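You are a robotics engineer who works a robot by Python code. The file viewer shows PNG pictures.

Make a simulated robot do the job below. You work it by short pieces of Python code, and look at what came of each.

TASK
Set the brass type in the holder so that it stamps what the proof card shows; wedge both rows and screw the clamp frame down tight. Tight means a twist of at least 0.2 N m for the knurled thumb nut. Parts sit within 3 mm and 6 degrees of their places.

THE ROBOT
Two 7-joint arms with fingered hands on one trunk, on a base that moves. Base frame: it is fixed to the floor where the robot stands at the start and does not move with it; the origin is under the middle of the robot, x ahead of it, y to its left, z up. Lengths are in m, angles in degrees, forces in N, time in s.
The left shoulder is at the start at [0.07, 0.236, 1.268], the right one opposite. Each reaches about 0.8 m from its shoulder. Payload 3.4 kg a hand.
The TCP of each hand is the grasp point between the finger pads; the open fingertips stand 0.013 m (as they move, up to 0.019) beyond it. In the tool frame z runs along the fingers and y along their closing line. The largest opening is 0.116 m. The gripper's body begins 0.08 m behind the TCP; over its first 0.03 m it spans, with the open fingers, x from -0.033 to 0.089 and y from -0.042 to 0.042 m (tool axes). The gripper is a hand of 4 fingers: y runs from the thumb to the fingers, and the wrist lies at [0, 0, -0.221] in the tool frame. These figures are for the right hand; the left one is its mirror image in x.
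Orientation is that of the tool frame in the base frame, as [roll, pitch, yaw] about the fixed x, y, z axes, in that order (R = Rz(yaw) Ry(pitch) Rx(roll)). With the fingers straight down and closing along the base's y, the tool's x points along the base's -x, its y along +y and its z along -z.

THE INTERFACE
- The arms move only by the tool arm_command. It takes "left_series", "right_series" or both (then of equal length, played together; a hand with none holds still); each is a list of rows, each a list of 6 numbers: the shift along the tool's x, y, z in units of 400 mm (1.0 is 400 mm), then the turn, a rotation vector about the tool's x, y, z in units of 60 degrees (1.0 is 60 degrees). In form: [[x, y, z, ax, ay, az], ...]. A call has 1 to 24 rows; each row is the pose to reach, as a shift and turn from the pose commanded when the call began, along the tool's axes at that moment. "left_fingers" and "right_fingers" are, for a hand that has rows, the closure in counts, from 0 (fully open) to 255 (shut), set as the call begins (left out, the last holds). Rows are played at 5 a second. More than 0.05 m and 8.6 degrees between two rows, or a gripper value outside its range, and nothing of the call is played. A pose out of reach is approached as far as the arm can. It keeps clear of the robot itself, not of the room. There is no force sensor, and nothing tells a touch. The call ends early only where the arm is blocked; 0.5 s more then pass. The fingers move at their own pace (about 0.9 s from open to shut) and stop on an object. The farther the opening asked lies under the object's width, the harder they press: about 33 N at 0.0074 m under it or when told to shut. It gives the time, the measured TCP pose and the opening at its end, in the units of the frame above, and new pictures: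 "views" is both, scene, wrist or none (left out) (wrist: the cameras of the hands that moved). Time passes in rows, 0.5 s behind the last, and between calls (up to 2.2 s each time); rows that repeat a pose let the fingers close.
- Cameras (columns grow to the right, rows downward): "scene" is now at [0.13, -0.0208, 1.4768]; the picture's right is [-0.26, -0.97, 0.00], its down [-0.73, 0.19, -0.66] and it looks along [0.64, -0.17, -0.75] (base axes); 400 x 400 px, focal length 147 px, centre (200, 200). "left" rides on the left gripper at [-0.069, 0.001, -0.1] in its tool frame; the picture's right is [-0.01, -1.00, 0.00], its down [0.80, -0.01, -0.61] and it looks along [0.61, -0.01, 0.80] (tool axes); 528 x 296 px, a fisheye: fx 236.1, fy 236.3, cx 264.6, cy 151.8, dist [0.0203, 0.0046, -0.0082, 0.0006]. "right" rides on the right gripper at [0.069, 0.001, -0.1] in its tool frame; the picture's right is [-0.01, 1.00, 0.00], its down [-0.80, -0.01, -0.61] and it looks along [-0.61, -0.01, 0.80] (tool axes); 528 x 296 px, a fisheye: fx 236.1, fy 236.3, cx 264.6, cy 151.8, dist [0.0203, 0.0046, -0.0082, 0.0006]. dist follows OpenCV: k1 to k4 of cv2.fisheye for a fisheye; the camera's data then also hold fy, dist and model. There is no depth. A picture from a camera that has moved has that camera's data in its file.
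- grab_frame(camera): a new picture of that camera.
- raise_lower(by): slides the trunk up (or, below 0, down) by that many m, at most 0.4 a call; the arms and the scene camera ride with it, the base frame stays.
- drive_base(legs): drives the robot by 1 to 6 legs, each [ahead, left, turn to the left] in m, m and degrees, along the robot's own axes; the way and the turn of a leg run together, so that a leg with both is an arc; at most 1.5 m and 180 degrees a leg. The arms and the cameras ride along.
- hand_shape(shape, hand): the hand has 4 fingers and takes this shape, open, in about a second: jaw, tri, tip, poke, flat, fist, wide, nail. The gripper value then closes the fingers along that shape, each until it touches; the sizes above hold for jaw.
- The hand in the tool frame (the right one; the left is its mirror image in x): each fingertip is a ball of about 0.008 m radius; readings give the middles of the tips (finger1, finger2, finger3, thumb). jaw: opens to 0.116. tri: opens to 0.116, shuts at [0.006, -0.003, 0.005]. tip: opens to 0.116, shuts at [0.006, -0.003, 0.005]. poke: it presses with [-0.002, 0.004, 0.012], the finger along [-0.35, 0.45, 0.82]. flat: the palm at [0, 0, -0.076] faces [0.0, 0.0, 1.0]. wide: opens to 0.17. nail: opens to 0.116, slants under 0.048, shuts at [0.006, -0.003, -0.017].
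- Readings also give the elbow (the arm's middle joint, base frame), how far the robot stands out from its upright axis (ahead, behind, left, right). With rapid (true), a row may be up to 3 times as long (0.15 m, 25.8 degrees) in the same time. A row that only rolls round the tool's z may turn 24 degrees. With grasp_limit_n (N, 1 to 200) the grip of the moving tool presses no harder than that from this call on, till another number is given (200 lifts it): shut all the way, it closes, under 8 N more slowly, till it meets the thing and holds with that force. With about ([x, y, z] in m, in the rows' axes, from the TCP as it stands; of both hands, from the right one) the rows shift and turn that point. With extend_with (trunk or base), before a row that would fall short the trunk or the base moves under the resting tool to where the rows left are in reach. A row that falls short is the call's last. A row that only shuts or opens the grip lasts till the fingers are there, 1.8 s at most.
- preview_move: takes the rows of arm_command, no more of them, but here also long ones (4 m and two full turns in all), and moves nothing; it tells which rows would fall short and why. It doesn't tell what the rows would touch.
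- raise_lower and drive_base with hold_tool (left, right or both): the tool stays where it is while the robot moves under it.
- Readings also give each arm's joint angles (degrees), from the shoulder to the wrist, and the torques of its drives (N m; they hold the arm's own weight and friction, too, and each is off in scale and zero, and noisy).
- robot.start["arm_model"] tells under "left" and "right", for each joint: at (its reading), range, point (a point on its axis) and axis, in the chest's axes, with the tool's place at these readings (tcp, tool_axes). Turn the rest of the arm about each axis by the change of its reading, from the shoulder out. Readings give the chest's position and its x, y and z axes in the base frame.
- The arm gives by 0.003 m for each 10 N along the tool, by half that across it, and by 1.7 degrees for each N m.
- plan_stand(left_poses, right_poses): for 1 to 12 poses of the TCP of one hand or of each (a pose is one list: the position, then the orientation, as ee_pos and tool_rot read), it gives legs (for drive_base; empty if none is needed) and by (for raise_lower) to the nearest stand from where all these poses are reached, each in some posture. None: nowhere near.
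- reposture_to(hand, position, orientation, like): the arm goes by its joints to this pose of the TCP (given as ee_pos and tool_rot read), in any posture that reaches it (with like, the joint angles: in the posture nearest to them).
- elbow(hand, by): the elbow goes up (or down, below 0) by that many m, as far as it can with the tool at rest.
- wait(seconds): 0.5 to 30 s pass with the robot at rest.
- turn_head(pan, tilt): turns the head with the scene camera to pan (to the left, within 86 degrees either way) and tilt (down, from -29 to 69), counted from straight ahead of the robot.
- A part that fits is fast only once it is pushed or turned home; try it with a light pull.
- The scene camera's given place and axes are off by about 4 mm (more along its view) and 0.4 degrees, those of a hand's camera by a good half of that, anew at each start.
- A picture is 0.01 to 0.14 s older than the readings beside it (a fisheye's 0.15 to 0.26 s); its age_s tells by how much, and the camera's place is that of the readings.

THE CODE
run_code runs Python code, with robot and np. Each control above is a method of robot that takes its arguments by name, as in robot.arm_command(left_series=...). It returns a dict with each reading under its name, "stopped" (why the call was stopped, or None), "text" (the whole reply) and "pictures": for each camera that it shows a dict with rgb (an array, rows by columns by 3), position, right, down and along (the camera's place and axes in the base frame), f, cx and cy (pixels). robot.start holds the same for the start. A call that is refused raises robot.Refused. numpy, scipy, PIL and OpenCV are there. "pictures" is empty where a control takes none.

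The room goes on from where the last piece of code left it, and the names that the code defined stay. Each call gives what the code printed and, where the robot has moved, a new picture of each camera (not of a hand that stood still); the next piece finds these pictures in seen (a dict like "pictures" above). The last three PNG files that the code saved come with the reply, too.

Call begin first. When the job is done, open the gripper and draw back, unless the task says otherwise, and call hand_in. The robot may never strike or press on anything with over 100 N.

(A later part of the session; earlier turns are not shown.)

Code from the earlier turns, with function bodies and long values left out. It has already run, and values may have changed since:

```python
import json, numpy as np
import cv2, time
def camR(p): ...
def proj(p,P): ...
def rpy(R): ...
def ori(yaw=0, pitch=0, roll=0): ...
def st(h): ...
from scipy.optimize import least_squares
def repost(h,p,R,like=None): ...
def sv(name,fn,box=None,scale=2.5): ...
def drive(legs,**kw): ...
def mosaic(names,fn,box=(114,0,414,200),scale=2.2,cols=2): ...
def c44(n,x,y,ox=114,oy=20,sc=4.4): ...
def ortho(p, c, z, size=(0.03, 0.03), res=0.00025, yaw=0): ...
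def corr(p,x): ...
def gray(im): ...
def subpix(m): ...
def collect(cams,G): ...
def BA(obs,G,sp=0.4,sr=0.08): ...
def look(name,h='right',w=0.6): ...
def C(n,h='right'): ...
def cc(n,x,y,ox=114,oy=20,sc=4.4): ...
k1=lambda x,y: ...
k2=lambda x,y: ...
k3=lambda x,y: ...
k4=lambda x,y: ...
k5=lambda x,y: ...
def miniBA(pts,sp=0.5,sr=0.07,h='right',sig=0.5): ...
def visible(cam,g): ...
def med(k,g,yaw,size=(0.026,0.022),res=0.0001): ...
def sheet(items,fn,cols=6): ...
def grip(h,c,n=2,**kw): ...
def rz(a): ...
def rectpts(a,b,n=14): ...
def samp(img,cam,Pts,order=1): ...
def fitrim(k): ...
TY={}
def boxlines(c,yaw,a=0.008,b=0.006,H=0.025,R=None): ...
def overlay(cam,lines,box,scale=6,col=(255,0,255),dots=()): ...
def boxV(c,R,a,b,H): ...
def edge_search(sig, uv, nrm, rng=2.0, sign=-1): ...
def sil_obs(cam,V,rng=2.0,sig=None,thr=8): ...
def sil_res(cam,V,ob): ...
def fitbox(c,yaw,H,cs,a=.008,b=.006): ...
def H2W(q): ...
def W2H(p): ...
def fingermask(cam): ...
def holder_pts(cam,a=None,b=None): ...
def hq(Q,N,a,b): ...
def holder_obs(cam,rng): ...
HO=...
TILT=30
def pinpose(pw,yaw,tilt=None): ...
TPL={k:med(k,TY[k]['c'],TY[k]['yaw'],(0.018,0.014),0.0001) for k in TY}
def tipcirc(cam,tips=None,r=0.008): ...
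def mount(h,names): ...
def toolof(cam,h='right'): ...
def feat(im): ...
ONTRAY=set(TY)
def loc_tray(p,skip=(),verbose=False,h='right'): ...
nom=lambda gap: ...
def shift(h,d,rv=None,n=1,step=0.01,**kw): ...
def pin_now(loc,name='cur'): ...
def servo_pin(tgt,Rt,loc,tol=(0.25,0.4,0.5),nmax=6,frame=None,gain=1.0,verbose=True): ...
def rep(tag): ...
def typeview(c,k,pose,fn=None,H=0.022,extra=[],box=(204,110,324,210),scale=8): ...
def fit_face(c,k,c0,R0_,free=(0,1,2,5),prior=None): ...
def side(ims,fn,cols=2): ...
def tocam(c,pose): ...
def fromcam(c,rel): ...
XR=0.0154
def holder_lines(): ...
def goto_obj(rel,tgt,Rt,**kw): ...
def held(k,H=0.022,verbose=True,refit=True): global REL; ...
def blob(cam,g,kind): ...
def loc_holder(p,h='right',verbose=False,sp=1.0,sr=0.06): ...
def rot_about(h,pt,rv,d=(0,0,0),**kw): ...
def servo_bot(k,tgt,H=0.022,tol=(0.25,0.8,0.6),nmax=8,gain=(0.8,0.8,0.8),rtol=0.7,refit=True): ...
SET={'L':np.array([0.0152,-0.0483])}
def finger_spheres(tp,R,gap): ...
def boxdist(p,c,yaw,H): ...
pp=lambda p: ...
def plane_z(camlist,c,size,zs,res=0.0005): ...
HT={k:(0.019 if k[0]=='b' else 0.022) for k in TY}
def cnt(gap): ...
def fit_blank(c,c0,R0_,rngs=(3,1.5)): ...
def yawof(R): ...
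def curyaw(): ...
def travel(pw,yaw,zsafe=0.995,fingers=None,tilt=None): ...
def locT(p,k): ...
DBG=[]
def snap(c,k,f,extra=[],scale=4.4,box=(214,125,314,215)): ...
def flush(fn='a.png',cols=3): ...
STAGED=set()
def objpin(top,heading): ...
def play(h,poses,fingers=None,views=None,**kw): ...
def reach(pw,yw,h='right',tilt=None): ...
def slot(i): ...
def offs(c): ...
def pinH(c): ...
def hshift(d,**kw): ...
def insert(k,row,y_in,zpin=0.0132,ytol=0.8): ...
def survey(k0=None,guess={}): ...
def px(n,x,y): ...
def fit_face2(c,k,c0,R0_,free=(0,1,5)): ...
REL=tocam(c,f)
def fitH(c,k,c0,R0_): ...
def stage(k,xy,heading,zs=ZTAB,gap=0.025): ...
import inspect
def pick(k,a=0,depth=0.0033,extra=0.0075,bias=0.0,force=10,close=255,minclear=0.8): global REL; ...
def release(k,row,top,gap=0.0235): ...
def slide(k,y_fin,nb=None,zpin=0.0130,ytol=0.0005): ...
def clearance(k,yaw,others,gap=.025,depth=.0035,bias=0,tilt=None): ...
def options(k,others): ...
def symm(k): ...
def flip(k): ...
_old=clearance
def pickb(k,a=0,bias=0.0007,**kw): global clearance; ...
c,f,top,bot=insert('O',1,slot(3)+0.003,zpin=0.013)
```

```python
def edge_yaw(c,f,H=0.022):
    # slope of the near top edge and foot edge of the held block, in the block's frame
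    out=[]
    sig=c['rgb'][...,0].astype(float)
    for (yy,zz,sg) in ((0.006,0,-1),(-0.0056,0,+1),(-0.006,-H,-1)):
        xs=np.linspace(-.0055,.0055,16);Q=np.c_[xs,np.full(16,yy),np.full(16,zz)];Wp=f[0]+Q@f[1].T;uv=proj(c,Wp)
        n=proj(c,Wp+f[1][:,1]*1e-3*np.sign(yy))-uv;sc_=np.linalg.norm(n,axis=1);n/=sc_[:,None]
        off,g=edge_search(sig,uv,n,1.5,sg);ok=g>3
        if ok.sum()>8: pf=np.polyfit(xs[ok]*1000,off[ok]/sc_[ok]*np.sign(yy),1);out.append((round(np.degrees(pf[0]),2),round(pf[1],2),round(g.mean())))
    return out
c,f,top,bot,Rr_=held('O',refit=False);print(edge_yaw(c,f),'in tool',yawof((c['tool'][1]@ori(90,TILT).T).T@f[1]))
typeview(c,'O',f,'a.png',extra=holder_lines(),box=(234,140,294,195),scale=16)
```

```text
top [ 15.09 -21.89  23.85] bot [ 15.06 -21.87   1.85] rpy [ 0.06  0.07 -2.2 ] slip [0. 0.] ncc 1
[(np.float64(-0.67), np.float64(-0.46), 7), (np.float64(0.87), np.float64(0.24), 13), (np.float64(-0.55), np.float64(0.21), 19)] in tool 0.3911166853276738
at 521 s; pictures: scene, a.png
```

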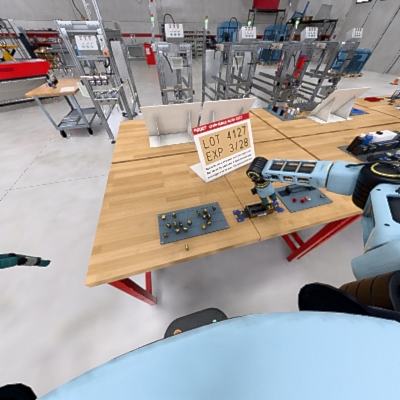

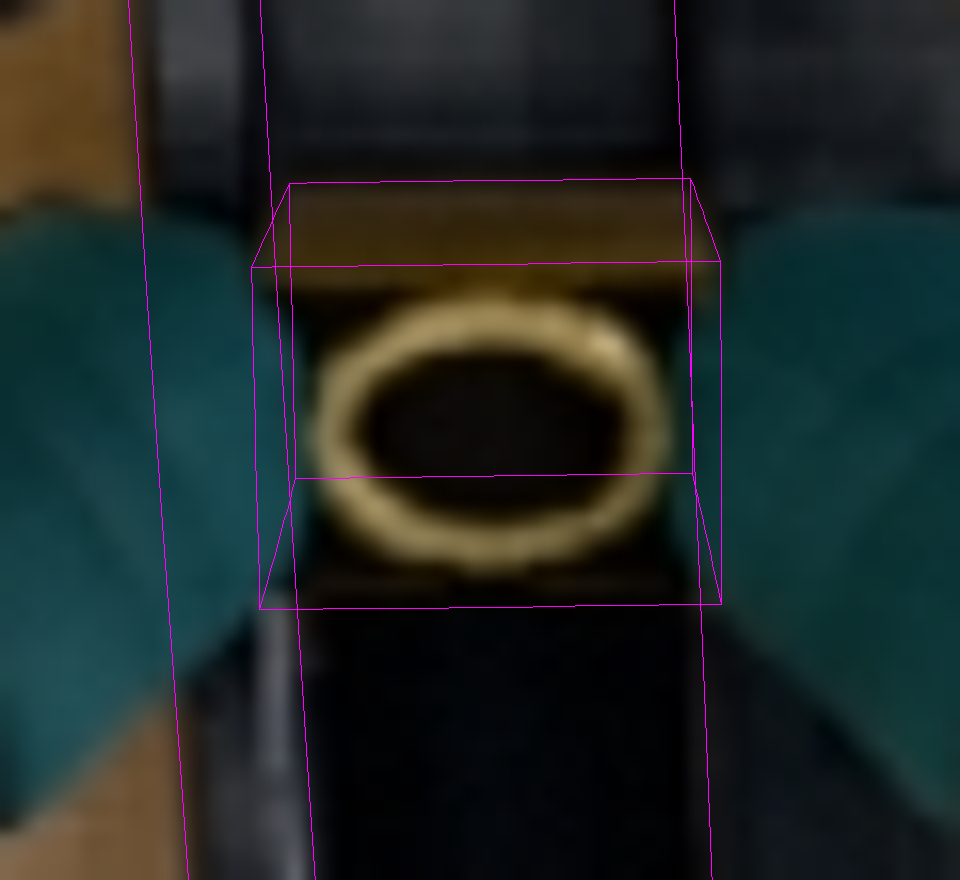

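```python
def held(k,H=0.022,verbose=False,refit=True):
    p=look('cur');c=loc_holder(p,verbose=False);c['tool']=toolof(c);pr=fromcam(c,REL)
    f=fitH(c,k,*pr) if refit else (*pr,1)
    dy=yawof(pr[1].T@f[1]);f=(f[0],pr[1],f[2]);d=(f[0]-pr[0])*1000
    top=W2H(f[0]);Rr_=rz(HO['yaw']).T@f[1];bot=top-Rr_[:,2]*H
    if verbose: print('  top',(top*1000).round(2),'bot',(bot*1000).round(2),'rpy',rpy(Rr_).round(2),'slip',d[:2].round(2),round(dy,1),'ncc',round(f[2],2))
    if f[2]<0.6 or np.linalg.norm(d)>1.5 or abs(dy)>4: snap(c,k,f,holder_lines());flush();raise RuntimeError('grip changed %s %s %s'%(f[2],d,dy))
    return c,f,top,bot,Rr_
def insert(k,row,y_in,zpin=0.0130,ytol=0.8,go=True):
    H=HT[k];X=XR*row
    if go:
        pw,yw=objpin(H2W([X,y_in,H+0.016]),HO['yaw']);travel(pw,yw,zsafe=1.0)
        servo_bot(k,[X,y_in,0.015],H,tol=(1,1.2,1.5),nmax=4)
        servo_bot(k,[X,y_in,0.005],H,tol=(.7,ytol,1),nmax=3)
    c,f,top,bot,ok=servo_bot(k,[X,y_in,0.0017],H,tol=(.3,ytol,.8),nmax=14,gain=(.6,.6,.6),rtol=0.8)
    print('  over mouth',(bot*1000).round(2),ok);assert abs(bot[0]-X)<0.0005
    o0=offs(c)
    for i in range(10):
        z=pinH(c)[2]
        if z<zpin+0.0007: break
        dz=-min(0.002 if bot[2]>-0.002 else 0.003,z-zpin);ex=X-bot[0]
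        hshift([ex*0.5 if abs(ex)>0.0003 and bot[2]>-0.001 else 0,0,dz]);c,f,top,bot,Rr_=held(k,H);o=offs(c)-o0
        if o[2]<-2.4: snap(c,k,f,holder_lines());flush();raise RuntimeError('blocked %s %s'%(bot,o))
    print('  inserted bot',(bot*1000).round(2),'pin z',round(pinH(c)[2]*1000,1),'lag',o.round(1),'slip',((f[0]-fromcam(c,REL)[0])*1000)[:2].round(2));snap(c,k,f,holder_lines())
    return c,f,top,bot
DBG.clear()
c,f,top,bot=insert('O',1,slot(3)+0.003,go=False)
release('O',1,top);survey();flush()
```

```text
over mouth [ 15.34 -20.67   2.22] True
  inserted bot [ 15.71 -21.54  -5.97] pin z 12.5 lag [-0.5  0.9 -0.3] slip [-0.08  0.04]
  released [ 15.7 -20.9  12. ] yaw -0.3 ncc 0.96 tips [ 0.0195 -0.0192]
    L [ 15.7 -49.2] yaw 0.8 ncc 0.99 slot 0.93
    O [ 15.7 -20.9] yaw -0.9 ncc 0.97 slot 3.28
at 532 s; pictures: scene, right, a.png
```

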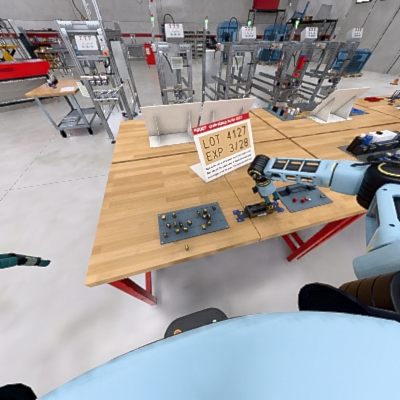

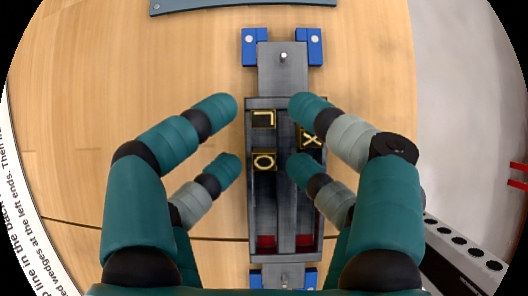

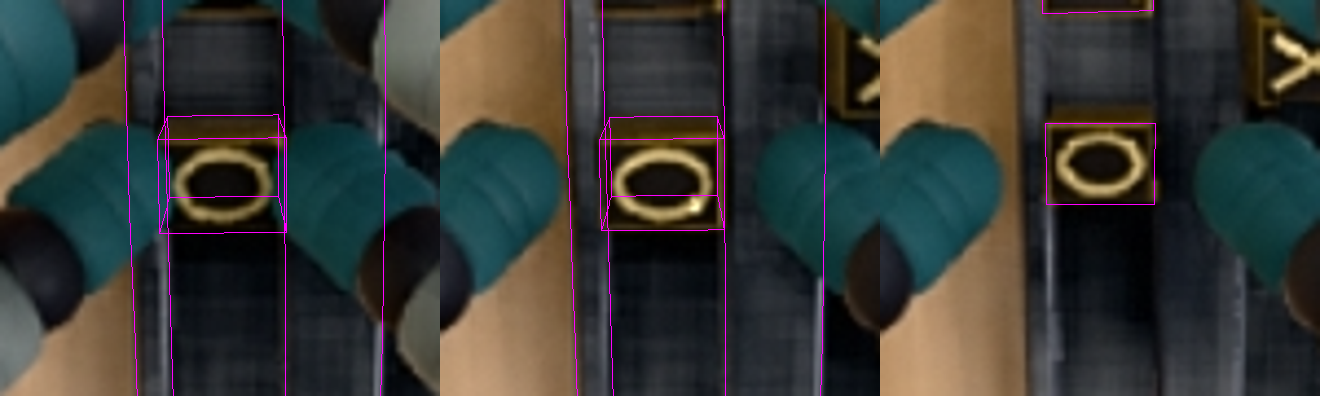

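```python
pickb('7',-90,bias=0.0,extra=0.007)
stage('7',(0.51,0.26),55,gap=0.021);flush()
options('T',ONTRAY|STAGED)
```

```text
pick 7 yaw 69 clear [(2.6, 'R'), (3.5, 'T')] (0.01, 15.1, array([  95.,   -3., -114.,   65.,  -77.,  100.,   85.]))
  it 5 e [-0.28 -0.48 -0.53] rv [ 0.2  0.  -0.4] obj [ 0.  -0.1  0. ] 0.97
  gap 0.0006 [ 0.0114 -0.0104] moved [0.49 0.52 0.  ] 1.9 pin-face [-0.24 -0.04 -2.88]
  lifted slip [ 0.03 -0.02 -0.  ] -0.8 ncc 0.93 rel [ -0.95   9.05 130.14]
stage yaw 54 tilt 30.2
staged 7 [0.5102 0.2592 0.922 ] 54.7 ncc 0.96 dz -1.0
  T 0 yaw 285 [(-2.0, (3.0, '2a')), (0, (3.1, '5')), (2.0, (3.0, '5'))] (0.0, 24.7)
  T 180 yaw 105 [(-2.0, (3.0, 'R')), (0, (3.2, '2a')), (2.0, (1.4, '2a'))] (0.01, 19.6)
  T 90 yaw 15 [(-4.0, (-2.7, '2a')), (0, (-6.1, '2a')), (4.0, (-9.0, '2a'))] (0.03, 9.4)
  T -90 yaw 195 [(-4.0, (-7.8, '2a')), (0, (-4.2, '2a')), (4.0, (-2.4, 'R'))] (0.0, 35.7)
at 568 s; pictures: scene, right, a.png
```

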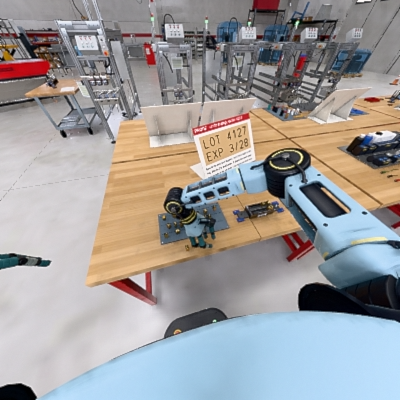

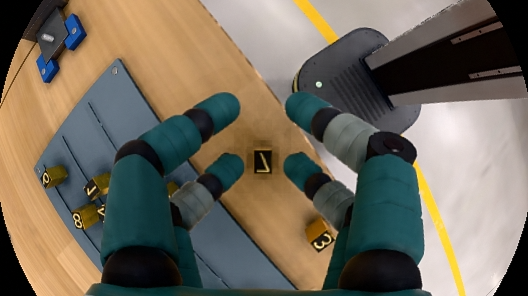

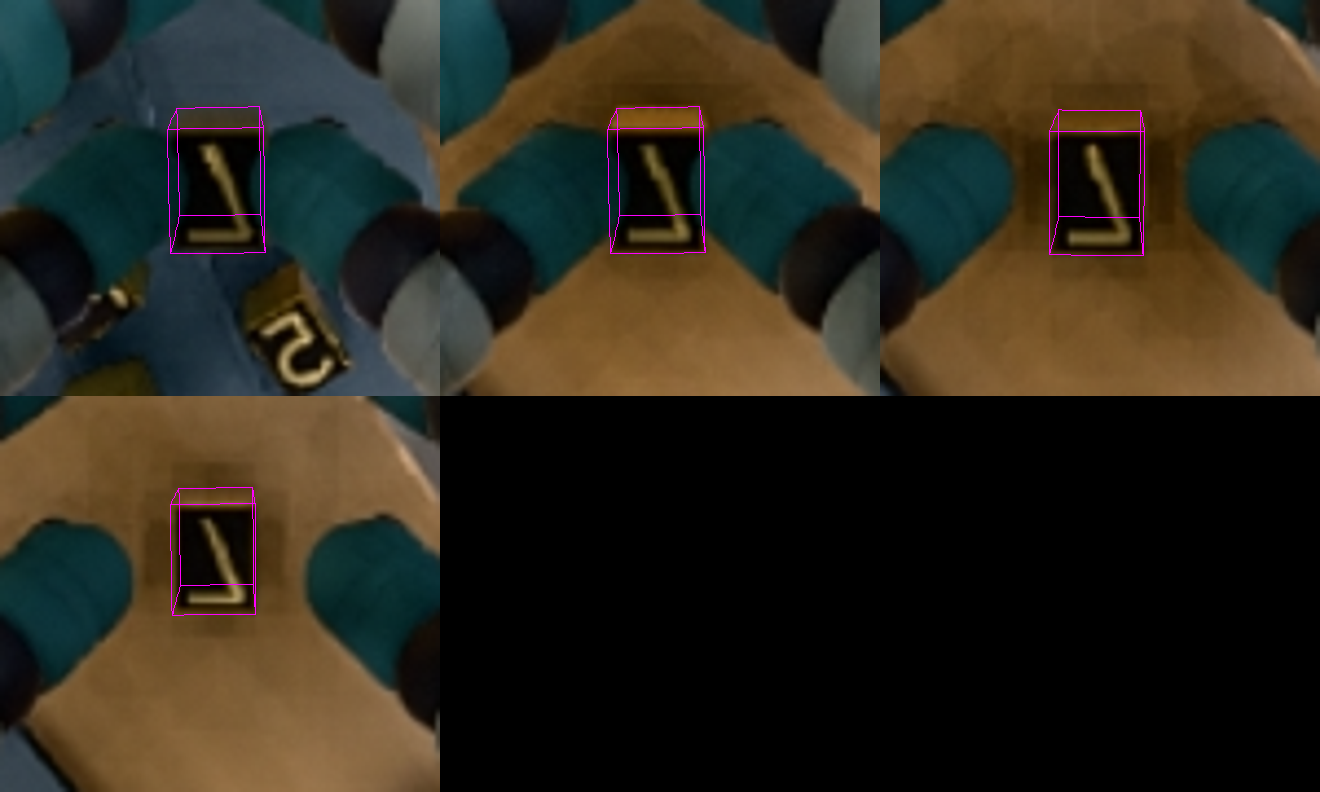

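```python
pickb('T',0,bias=0.001,extra=0.007)
c,f,top,bot=insert('T',1,SET['O'][1]+0.015)
c,f,top,bot=slide('T',slot(3)+0.0003,'O')
release('T',1,top);survey();flush()
```

```text
pick T yaw 285 clear [(2.7, '5'), (5.8, '2a')] (0.0, 25.4, array([  72.,   29.,  -80.,   83.,  -81.,   71., -147.]))
  it 1 e [ 0.36  0.53 -0.34] rv [ 0.  -0.1  0.2] obj [ 0.  -0.1  0. ] 0.98
  gap 0.0029 [ 0.0136 -0.0141] moved [-0.08  0.02  0.  ] -0.4 pin-face [-0.34  0.47 -3.  ]
  lifted slip [ 0.02 -0.05 -0.  ] 0.2 ncc 0.98 rel [ -1.06   8.57 129.96]
  over mouth [15.5  -5.85  1.49] True
  inserted bot [15.39 -6.46 -5.74] pin z 13.3 lag [ 0.1  0.5 -0.7] slip [0.03 0.07]
   slide [ 15.7 -10.6  15.9] slip [0.03 0.05] lag [-0.1  0.1  0.4] nb [ 15.7 -22.4] d 11.9 ncc 0.96
   slide [ 15.2 -14.5  16.4] slip [0.12 0.01] lag [ 0.5 -0.  -0.1] nb [ 15.5 -26.4] d 11.9 ncc 0.93
   slide [ 15.3 -18.6  16.9] slip [0.14 0.03] lag [ 0.4  0.1 -0.6] nb [ 15.6 -30.5] d 11.9 ncc 0.93
   slide [ 15.4 -22.1  16.2] slip [0.12 0.04] lag [ 0.3 -0.4 -0.4] nb [ 15.7 -34.1] d 11.9 ncc 0.94
   slide [ 15.3 -22.7  16.6] slip [0.12 0.05] lag [ 0.3 -1.1 -0.8] nb [ 15.7 -34.6] d 11.9 ncc 0.94
   slide [ 15.2 -24.1  15.9] slip [0.13 0.03] lag [ 0.5 -0.6 -0.4] nb [ 15.7 -36. ] d 11.9 ncc 0.94
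  released [ 15.7 -23.4  12. ] yaw 0.2 ncc 0.99 tips [ 0.0178 -0.0199]
    L [ 15.6 -49. ] yaw 1.0 ncc 0.98 slot 0.94
    X [-15.5 -35.7] yaw 0.4 ncc 0.98 slot 2.05
    O [ 15.6 -35.6] yaw 1.3 ncc 0.95 slot 2.06
    T [ 15.6 -23.3] yaw -0.4 ncc 0.99 slot 3.08
at 622 s; pictures: scene, right, a.png
```

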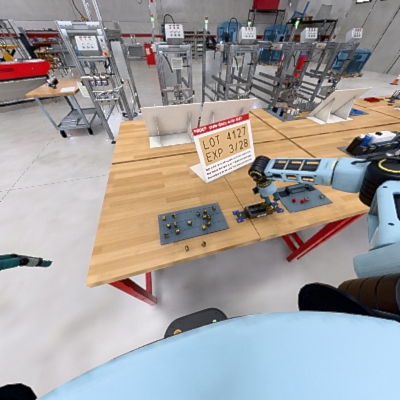

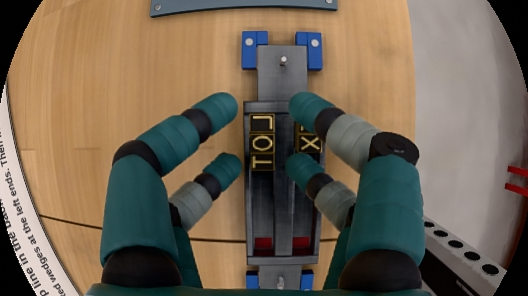

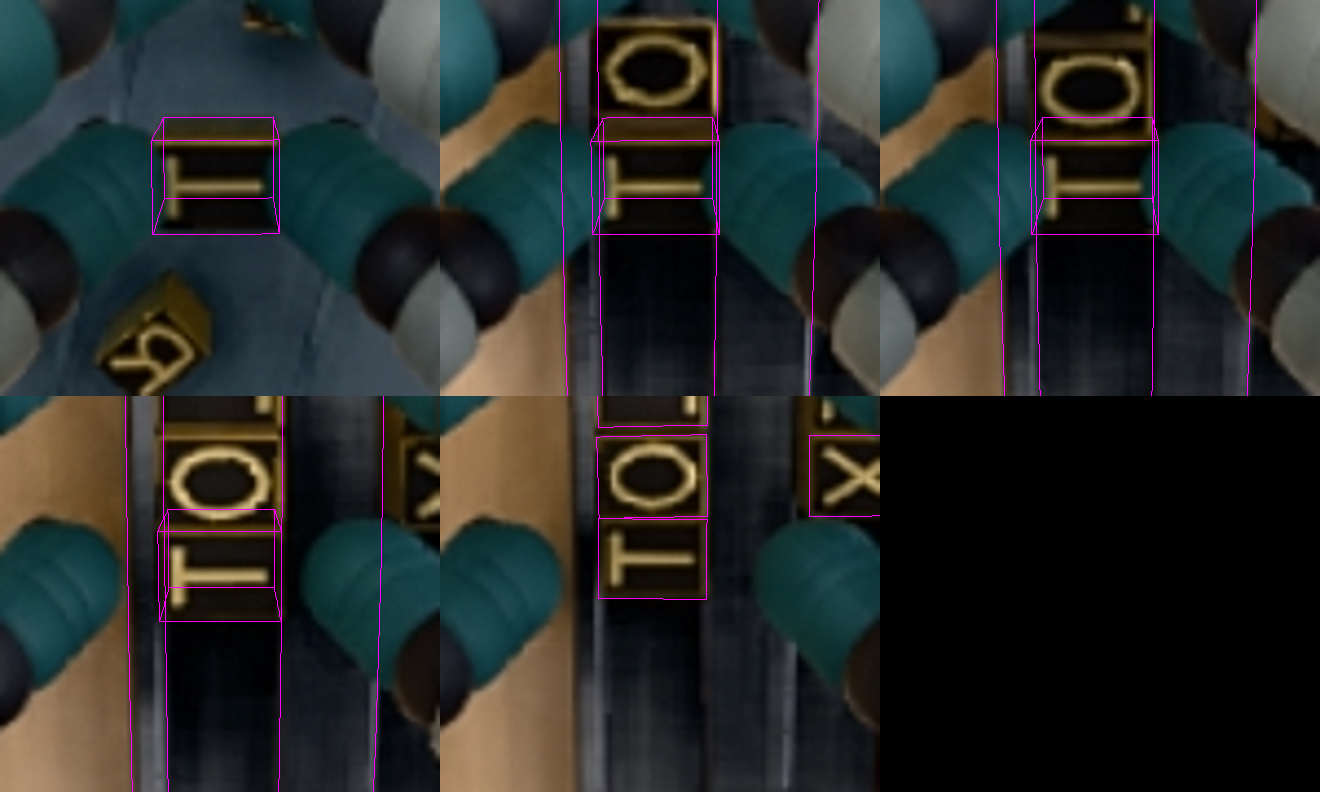

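```python
def slot(i): return -0.0488+0.012*(i-1)
pickb('b1',0,depth=0.003,bias=0.0005,extra=0.007)
stage('b1',(0.585,0.158),0,zs=0.9073,gap=0.025);flush()
options('P',ONTRAY|STAGED)
```

```text
pick b1 yaw 90 clear [(2.5, 'P'), (14.3, '1')] (0.0, 22.2, array([ 100.,   14., -118.,   90.,  -89.,   93.,   73.]))
  it 2 e [-0.05 -0.48 -0.32] rv [-0.1  0.1 -0.3] obj [-0.   0.1  0. ] 1.0
  gap 0.002 [ 0.0134 -0.0127] moved [0.54 0.03 0.  ] 0.4 pin-face [-0.49  0.91 -2.82]
  lifted slip [ 0.17 -0.14 -0.  ] 3.0 ncc 0.7 rel [ -1.2    8.12 130.08]
stage yaw 87 tilt 29.9
staged b1 [0.5853 0.1586 0.9263] -3.0 ncc 1.0 dz 0.6
  P 0 yaw 0 [(-2.0, (15.2, '1')), (0, (13.6, '1')), (2.0, (11.8, '1'))] (0.0, 21.3)
  P 180 yaw 180 [(-2.0, (3.8, '1')), (0, (3.8, '1')), (2.0, (3.8, '1'))] (0.01, 20.8)
  P 90 yaw 90 [(-4.0, (-0.8, '1')), (0, (0.9, '2b')), (4.0, (1.5, '2b'))] (0.0, 22.3)
  P -90 yaw 270 [(-4.0, (-0.6, '1')), (0, (-2.7, '1')), (4.0, (-3.5, '1'))] (0.0, 32.4)
at 653 s; pictures: scene, right, a.png
```

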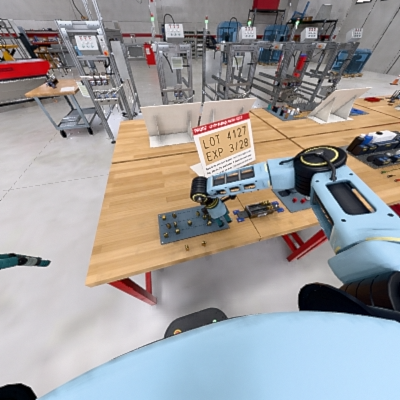

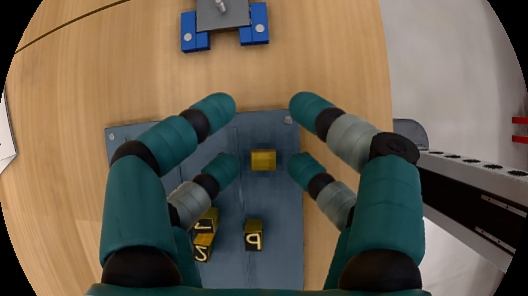

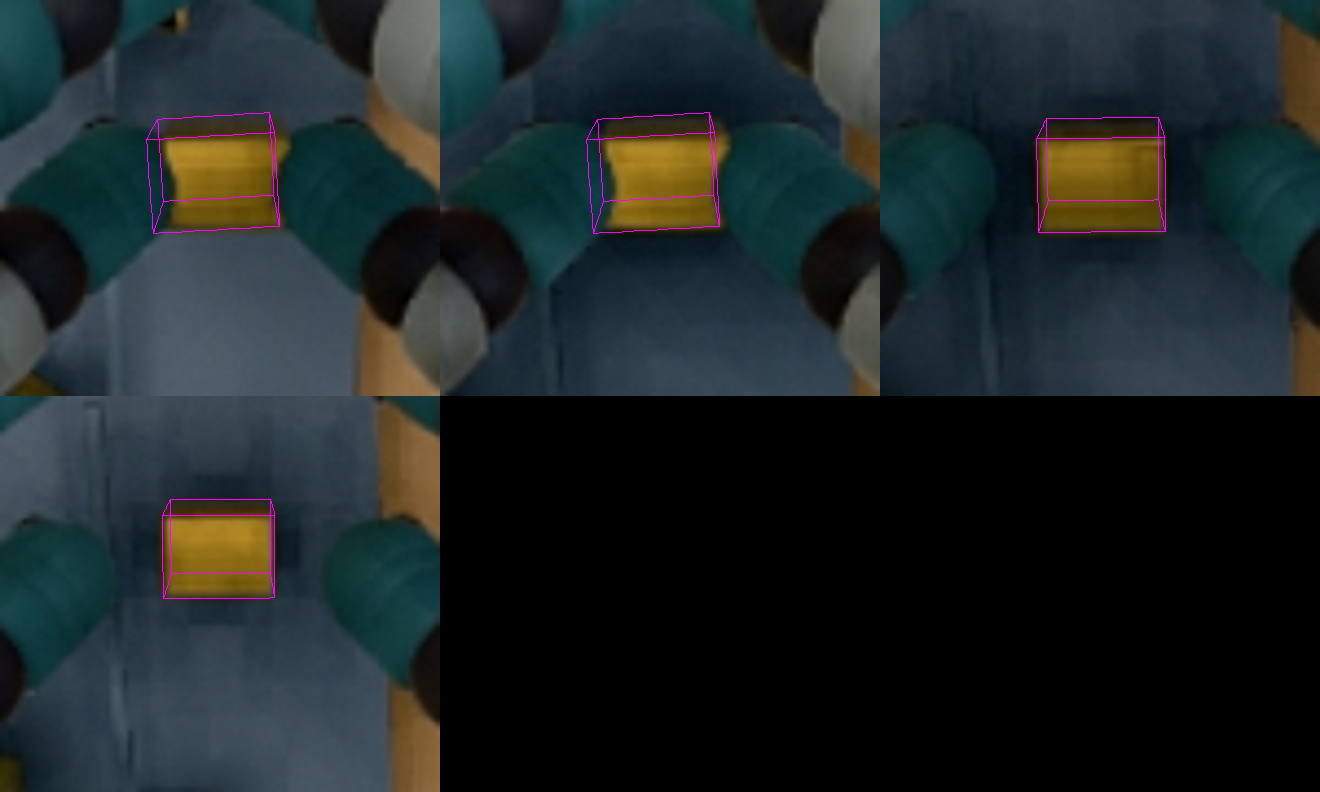

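```python
pickb('P',0,bias=0.001)
c,f,top,bot=insert('P',-1,SET['T'][1]+0.014)
release('P',-1,top);survey();flush()
def fit_blank(c,c0,R0_,rngs=(3.5,1.5)):
    im=c['rgb'].astype(float);sig=im[...,0];x=np.zeros(3)
    ta=np.linspace(-.0045,.0045,14);tb=np.array([-.0053,-.0049,-.0045,-.0041])
    Q=np.array([[t_,s_*.00585,0] for s_ in(1,-1) for t_ in ta]+[[s_*.00785,t_,0] for s_ in(1,-1) for t_ in tb])
    N=np.array([[0,s_,0] for s_ in(1,-1) for t_ in ta]+[[s_,0,0] for s_ in(1,-1) for t_ in tb],float)
    if (camR(c).T@R0_[:,1])[1]<0: Q[:,1]*=-1;N[:,1]*=-1
    pose=lambda x:(c0+R0_@np.r_[x[:2],0]/1000,R0_@rz(x[2]))
    for rng in rngs:
        p_,R=pose(x);Wp=p_+Q@R.T;uv=proj(c,Wp);n=proj(c,Wp+N@R.T*1e-4)-uv;n/=np.linalg.norm(n,axis=1)[:,None]
        off,g=edge_search(sig,uv,n,rng,-1);q=uv+off[:,None]*n;ok=g>4
        def f(x):
            p_,R=pose(x);return np.r_[np.sum((proj(c,p_+Q[ok]@R.T)-q[ok])*n[ok],1)/.3,x/[2,2,1.5]]
        o=least_squares(f,x,loss='soft_l1');x=o.x
    return (*pose(x),ok.mean())
pickb('b1',0,depth=0.0027,bias=0.0007)
c=C('cur');typeview(c,'b1',fromcam(c,REL),'b.png',H=.019,box=(234,140,294,195),scale=16)
```

```text
pick P yaw 0 clear [(12.7, '1'), (16.2, 'b1')] (0.0, 20.9, array([  93.,   24., -112.,   70.,  -60.,   94.,  130.]))
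  it 7 e [-0.42 -0.33 -0.21] rv [ 0.  -0.   0.5] obj [-0.2 -0.   0. ] 0.95
  gap 0.0045 [ 0.0131 -0.014 ] moved [1.42 0.31 0.  ] 0.7 pin-face [-0.3   0.92 -3.55]
  lifted slip [0.   0.02 0.  ] -0.2 ncc 0.97 rel [ -1.03   8.2  129.35]
  over mouth [-15.21  -9.81   2.16] True
  inserted bot [-15.14  -9.32  -5.75] pin z 12.7 lag [-0.1 -0.6 -1.1] slip [-0.05 -0.1 ]
  released [-15.4  -8.4  12. ] yaw 2.4 ncc 0.98 tips [ 0.0199 -0.0194]
    E [-15.7 -48.1] yaw 0.7 ncc 0.97 slot 1.02
    X [-15.7 -35.7] yaw 0.4 ncc 0.97 slot 2.05
    P [-15.4  -8.3] yaw 2.6 ncc 0.97 slot 4.33
pick b1 yaw 87 clear [(18.9, '1'), (37.3, '2b')] (0.0, 21.3, array([ 102.,   29., -119.,   99.,  -93.,   94.,   71.]))
  it 7 e [ 0.07  0.1  -0.3 ] rv [ 0.2 -0.1 -0.8] obj [-0.4 -1.8  0. ] 1.0
  gap 0.0042 [ 0.0134 -0.0134] moved [0.1  0.53 0.  ] 0.3 pin-face [-0.44  0.2  -2.8 ]
  lifted slip [-0.01 -0.16  0.  ] -0.1 ncc 1.0 rel [ -1.14   8.8  130.19]
at 725 s; pictures: scene, right, a.png, b.png
```

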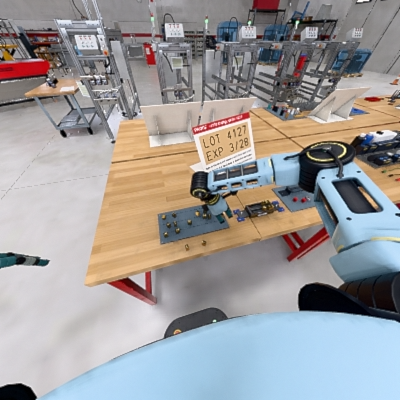

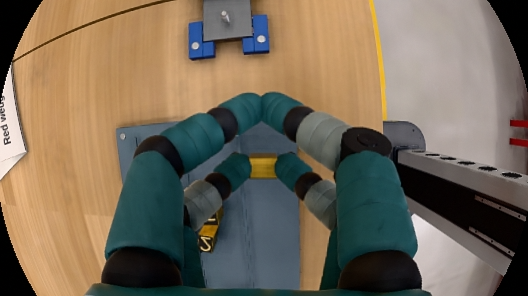

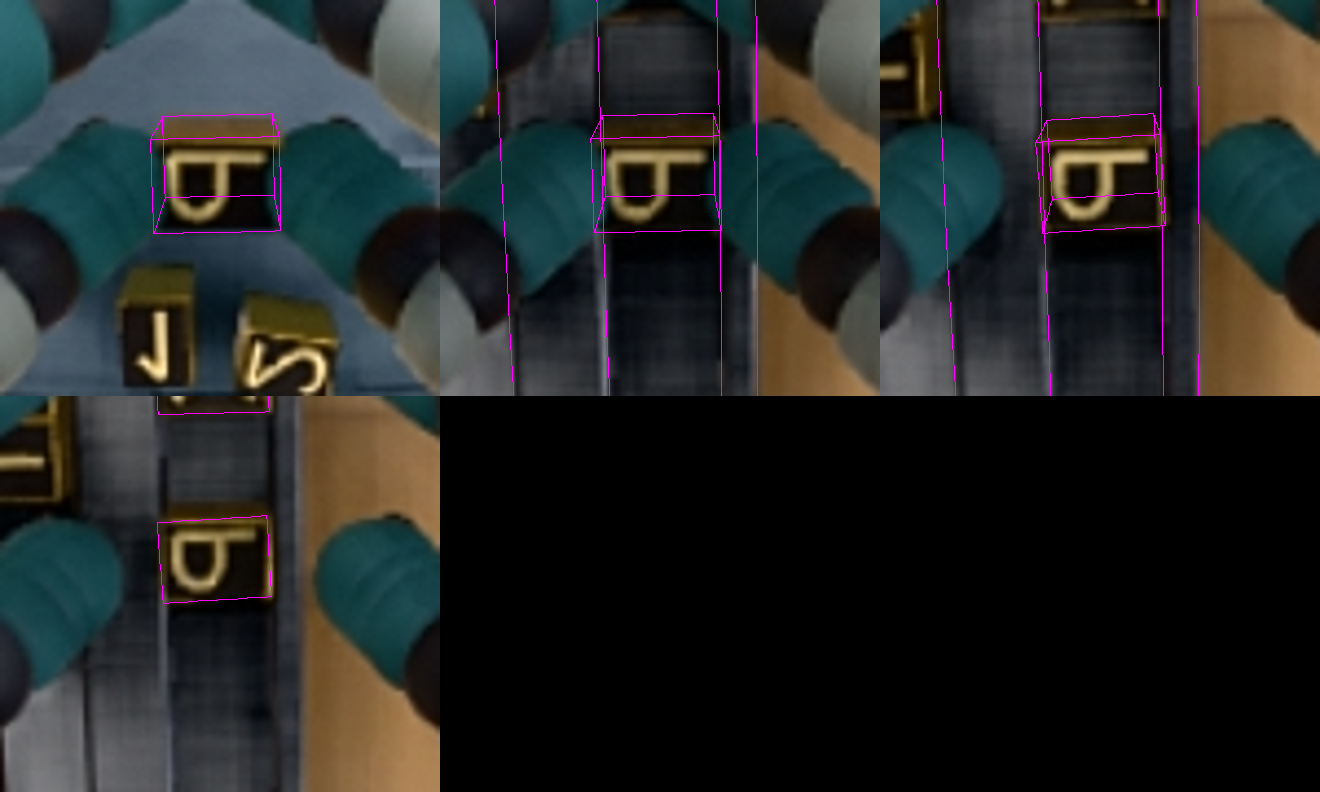

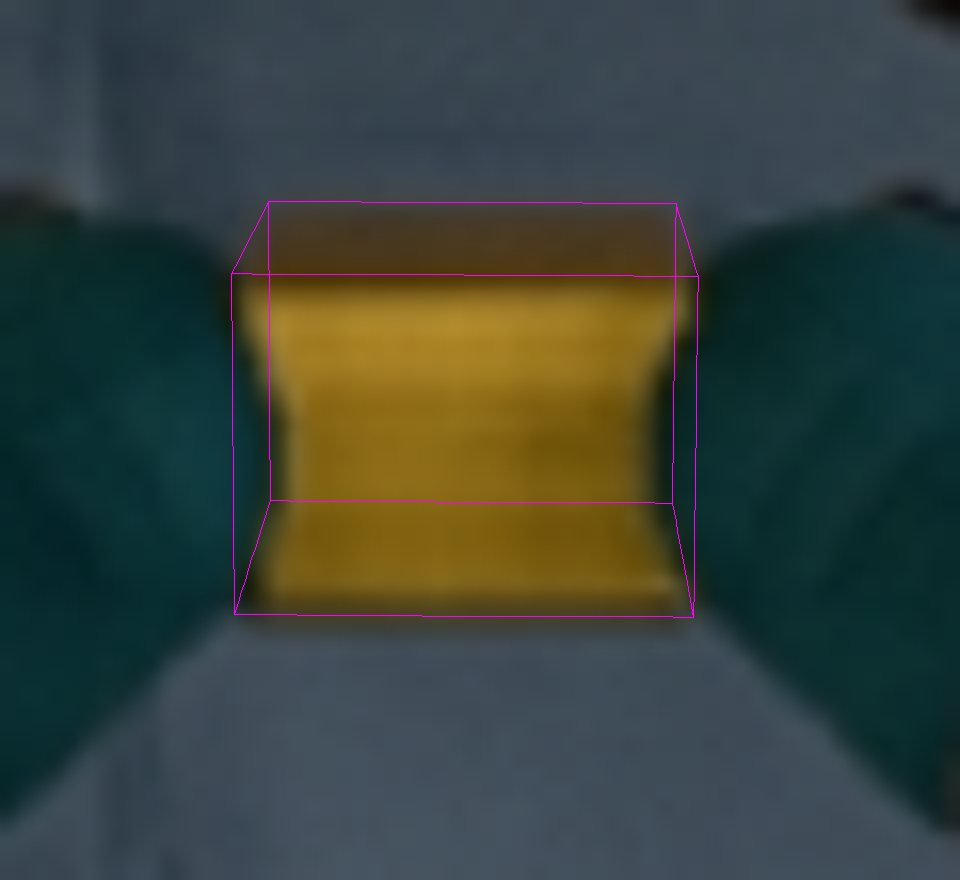

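```python
DBG.clear()
c,f,top,bot=insert('b1',-1,SET['P'][1]+0.0155,zpin=0.0123)
c,f,top,bot=slide('b1',slot(4)+0.0003,'P',zpin=0.0125)
release('b1',-1,top);survey();flush()
```

```text
over mouth [-15.23   7.04   0.92] True
  inserted bot [-15.83   8.5   -3.78] pin z 12.4 lag [ 0.6 -1.5 -0.2] slip [-0.02  0.2 ]
   slide [-16.2   3.7  15.2] slip [0.04 0.19] lag [0.4 0.8 0.1] nb [-15.3  -8.6] d 12.2 ncc 0.97
   slide [-15.2   0.1  14.7] slip [-0.16  0.17] lag [-0.4  0.3  0.6] nb [-15.3 -11.8] d 11.9 ncc 0.98
   slide [-15.2  -4.6  15.4] slip [-0.13  0.18] lag [-0.3  1.   0.2] nb [-15.2 -16.4] d 11.9 ncc 0.97
   slide [-15.3  -8.   14.7] slip [-0.16  0.18] lag [-0.2  0.5  0.9] nb [-15.2 -19.9] d 11.9 ncc 0.98
   slide [-15.2 -12.2  15.5] slip [-0.15  0.2 ] lag [-0.3  0.7  0.1] nb [-15.3 -24. ] d 11.9 ncc 0.97
  released [-15.5 -10.7   9. ] yaw 0.2 ncc 1.0 tips [ 0.0202 -0.0188]
    E [-15.6 -48.1] yaw 0.0 ncc 0.98 slot 1.01
    X [-15.6 -35.8] yaw 0.2 ncc 0.98 slot 2.04
    T [ 15.8 -24.1] yaw 0.4 ncc 0.96 slot 3.02
    P [-15.3 -23.5] yaw 1.2 ncc 0.98 slot 3.07
    b1 [-15.7 -10.6] yaw 0.4 ncc 1.0 slot 4.14
at 762 s; pictures: scene, right, a.png
```

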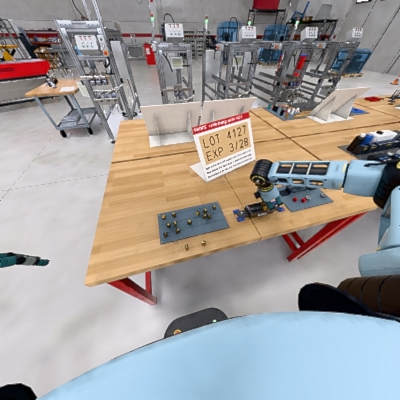

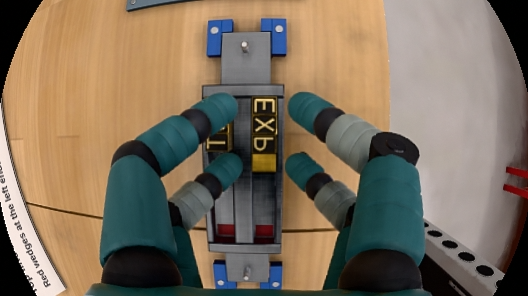

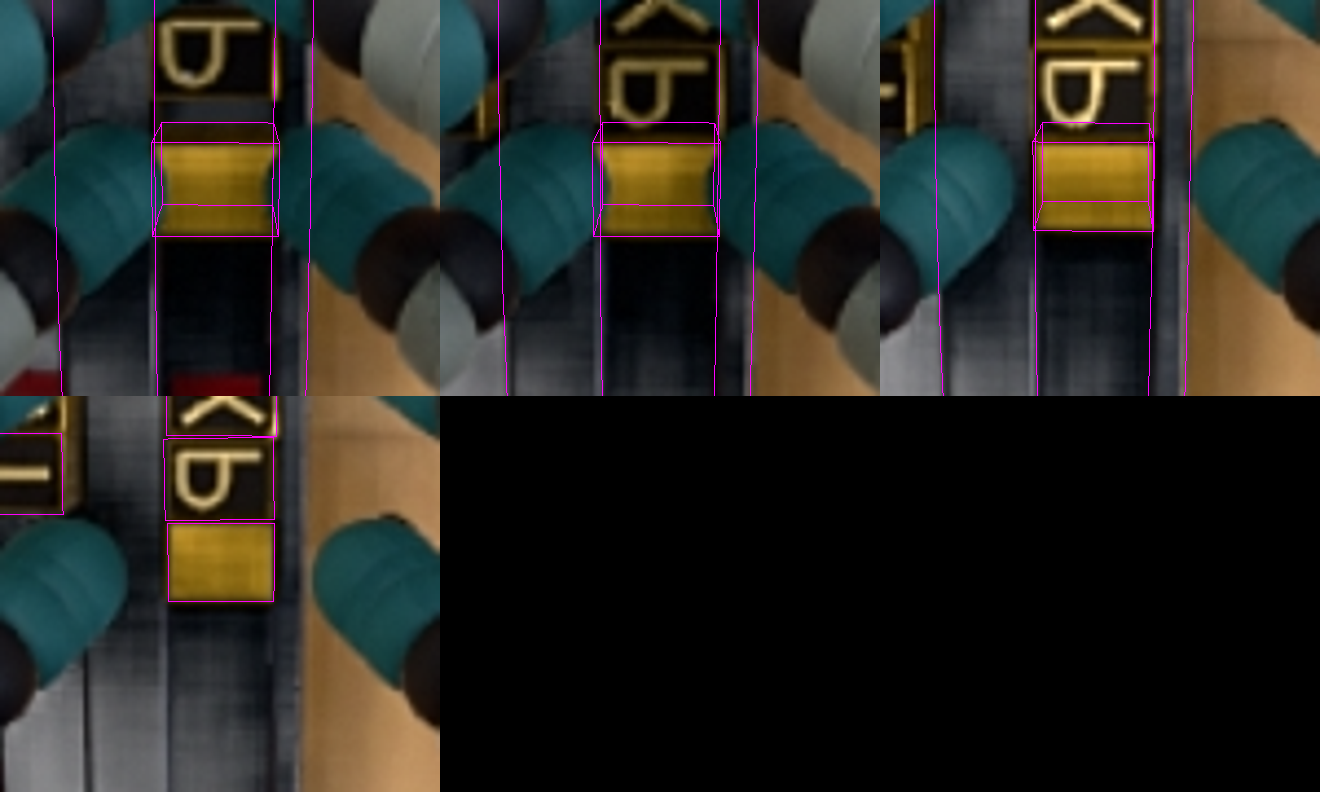

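```python
flip('b2')
pickb('b2',0,depth=0.0027,bias=0.0007)
c,f,top,bot=insert('b2',1,SET['b1'][1]+0.0135,zpin=0.0123)
release('b2',1,top);survey();flush()
for k in ('4','2a','/'): options(k,ONTRAY|STAGED)
```

```text
pick b2 yaw 259 clear [(7.0, '4'), (26.1, 'F')] (0.0, 38.5, array([  76.,   15.,  -85.,   71.,  -89.,   59., -119.]))
  it 6 e [ 0.4  -0.14 -0.06] rv [ 0.3  0.1 -0.1] obj [-0.1  0.6  0. ] 1.0
  gap 0.0048 [ 0.0138 -0.0136] moved [-0.8   0.68  0.  ] -0.1 pin-face [ 0.32  0.16 -2.76]
  lifted slip [ 0.05 -0.25  0.  ] -0.1 ncc 1.0 rel [ -0.38   8.86 130.23]
  over mouth [15.11  3.14  2.23] True
  inserted bot [15.34  3.44 -3.61] pin z 12.6 lag [-0.2 -0.4 -0.2] slip [-0.27  0.37]
  released [15.5  3.5  9. ] yaw 0.7 ncc 1.0 tips [ 0.0196 -0.02  ]
    L [ 15.7 -49. ] yaw 0.7 ncc 0.98 slot 0.94
    E [-15.5 -48.1] yaw 0.1 ncc 0.98 slot 1.02
    O [ 15.8 -36.2] yaw -0.5 ncc 0.96 slot 2.01
    T [ 15.9 -24. ] yaw -0.6 ncc 0.99 slot 3.03
    b1 [-15.7 -10.9] yaw -0.6 ncc 0.64 slot 4.12
    b2 [15.6  3.6] yaw 0.1 ncc 1.0 slot 5.33
  4 0 yaw 133 [(-2.0, (0.5, '2a')), (0, (2.1, '2a')), (2.0, (4.0, '2a'))] (0.01, 16.3)
  4 180 yaw 313 [(-2.0, (1.4, '2a')), (0, (-0.2, '2a')), (2.0, (-2.0, '2a'))] (10.62, 0.0)
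  4 90 yaw 223 [(-4.0, (2.2, '2a')), (0, (-1.0, '2a')), (4.0, (-4.3, '2a'))] (0.0, 44.8)
  4 -90 yaw 43 [(-4.0, (-0.7, '2a')), (0, (1.9, '2a')), (4.0, (3.4, '2a'))] (16.47, 0.0)
  2a 0 yaw 273 [(-2.0, (-1.1, '5')), (0, (-1.4, '5')), (2.0, (-1.6, '5'))] (0.0, 41.2)
  2a 180 yaw 93 [(-2.0, (-0.4, '5')), (0, (-0.2, '5')), (2.0, (0.1, '5'))] (0.01, 11.0)
  2a 90 yaw 3 [(-4.0, (-7.2, '4')), (0, (-7.0, '4')), (4.0, (-4.7, '4'))] (1.91, 4.9)
  2a -90 yaw 183 [(-4.0, (-7.3, '4')), (0, (-6.9, '4')), (4.0, (-4.0, '4'))] (0.0, 39.9)
  / 0 yaw 4 [(-2.0, (6.9, '5')), (0, (6.9, '5')), (2.0, (7.1, '5'))] (0.02, 10.8)
  / 180 yaw 184 [(-2.0, (3.0, '4')), (0, (3.0, '4')), (2.0, (3.0, '4'))] (0.0, 31.6)
  / 90 yaw 94 [(-4.0, (11.5, '5')), (0, (12.7, '2a')), (4.0, (13.9, '2a'))] (0.02, 5.1)
  / -90 yaw 274 [(-4.0, (8.6, '4')), (0, (6.4, '4')), (4.0, (4.2, '4'))] (0.0, 47.2)
at 812 s; pictures: scene, right, a.png
```

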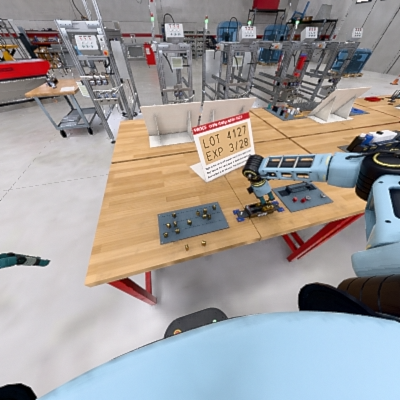

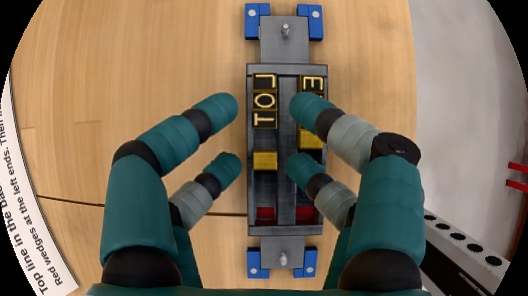

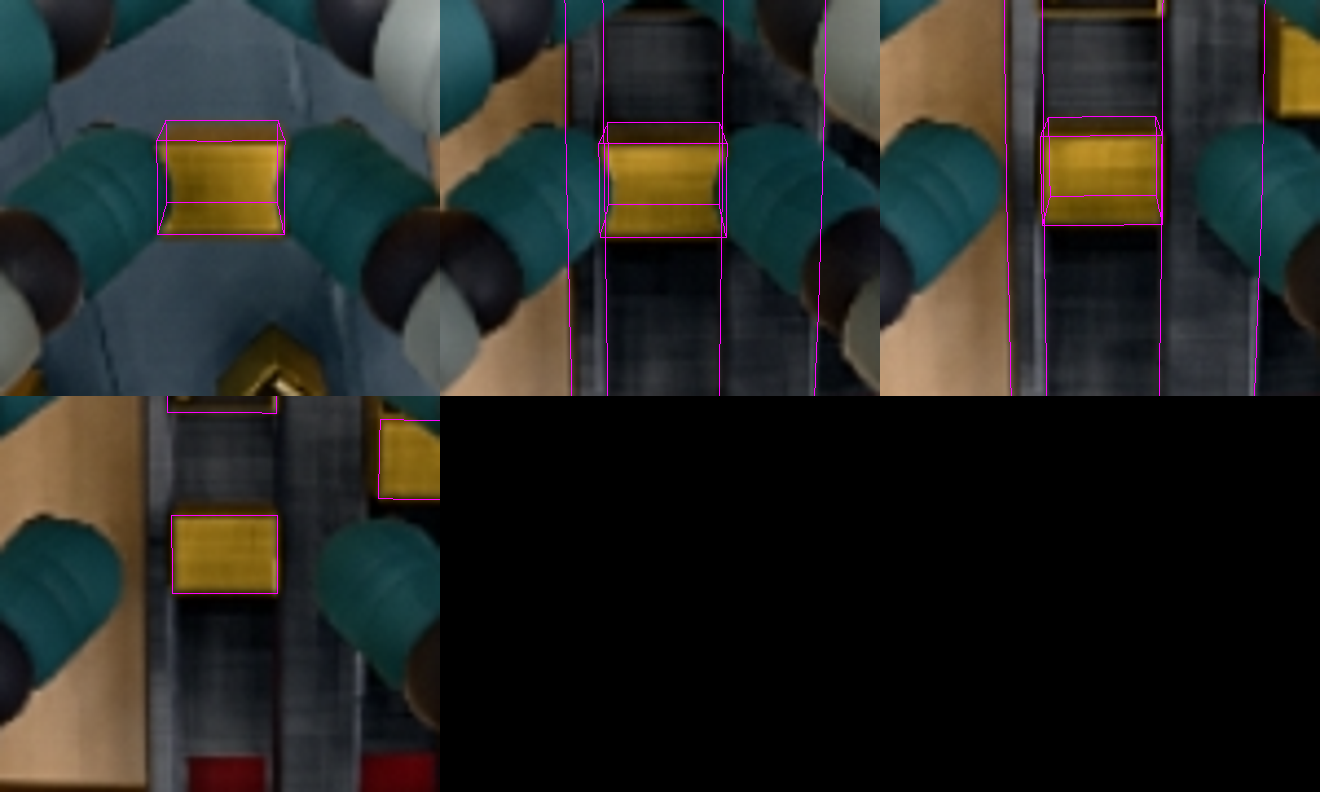

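```python
pickb('4',0,bias=0.0012,extra=0.007)
c,f,top,bot=insert('4',1,SET['b2'][1]+0.0155)
c,f,top,bot=slide('4',slot(5)+0.0,'b2')
release('4',1,top);survey();flush()
```

```text
pick 4 yaw 133 clear [(3.2, '2a'), (7.0, '5')] (0.01, 16.5, array([  93.,   -7., -109.,   73., -105.,   90.,   38.]))
  it 1 e [-0.19 -0.7  -0.15] rv [-0.  -0.4 -0.2] obj [ 0.1 -0.1  0. ] 0.98
  gap 0.0011 [ 0.015  -0.0128] moved [-0.25  0.36  0.  ] -0.2 pin-face [ 0.48  1.51 -3.12]
  lifted slip [-0.02 -0.   -0.  ] 0.8 ncc 0.97 rel [ -0.22   7.57 129.69]
  over mouth [14.7  18.17  2.12] False
Traceback (most recent call last):
  File "code65", line 3, in <module>
    c,f,top,bot=insert('4',1,SET['b2'][1]+0.0155)
                ~~~~~~^^^^^^^^^^^^^^^^^^^^^^^^^^^
  File "code58", line 17, in insert
    print('  over mouth',(bot*1000).round(2),ok);assert abs(bot[0]-X)<0.0005
                                                        ^^^^^^^^^^^^^^^^^^^^
AssertionError
at 860 s; pictures: scene, right
```

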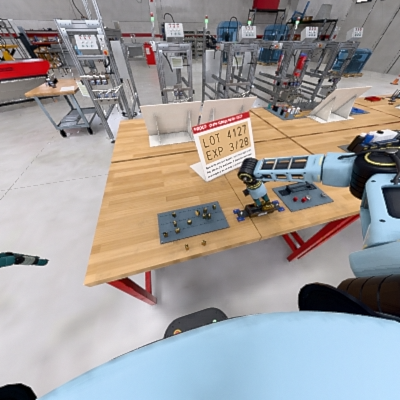

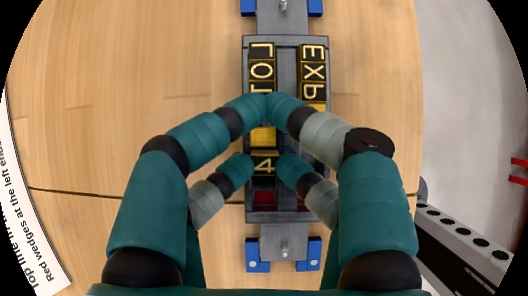

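```python
c,f,top,bot=insert('4',1,SET['b2'][1]+0.0155,go=False,ytol=1.3)
c,f,top,bot=slide('4',slot(5)+0.0,'b2')
release('4',1,top);survey();flush()
```

```text
over mouth [15.14 19.66  1.42] True
  inserted bot [15.22 20.5  -5.71] pin z 13.2 lag [ 0.  -0.9 -0.8] slip [ 0.02 -0.15]
   slide [14.9 16.9 16.6] slip [ 0.1  -0.24] lag [ 0.3 -0.7 -0.9] nb [15.   3.4] d 13.4 ncc 1.00
   slide [15.2 12.5 16.4] slip [ 0.01 -0.15] lag [ 0.2 -0.3 -0.7] nb [15.9  1. ] d 11.5 ncc 0.58
   slide [15.4  9.  16.3] slip [ 0.02 -0.16] lag [-0.  -0.7 -0.6] nb [15.2 -2.1] d 11.1 ncc 0.92
   slide [14.9  4.4 16.6] slip [ 0.04 -0.22] lag [ 0.5 -0.3 -0.9] nb [16.  -7.2] d 11.6 ncc 0.89
   slide [15.2  0.7 16.1] slip [ 0.03 -0.17] lag [ 0.5 -0.4 -0.4] nb [ 15.2 -10.7] d 11.4 ncc 0.61
   slide [15.1 -0.7 15.9] slip [-0.02 -0.16] lag [ 0.5 -0.1 -0.2] nb [ 15.4 -11.6] d 10.9 ncc 1.00
  released [15.3  1.2 12. ] yaw 0.0 ncc 0.97 tips [ 0.0193 -0.0206]
    L [ 15.7 -49.1] yaw 0.8 ncc 0.98 slot 0.93
    E [-15.5 -48.3] yaw 0.2 ncc 0.97 slot 1.0
    O [ 15.7 -36.5] yaw -0.3 ncc 0.94 slot 1.99
    T [ 15.9 -24.3] yaw -0.7 ncc 0.99 slot 3.0
    b1 [-15.8 -11.3] yaw -2.0 ncc 0.78 slot 4.09
    b2 [ 15.4 -11.4] yaw -0.0 ncc 0.22 slot 4.07
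    4 [15.4  1.1] yaw -0.2 ncc 0.97 slot 5.12
at 884 s; pictures: scene, right, a.png
```

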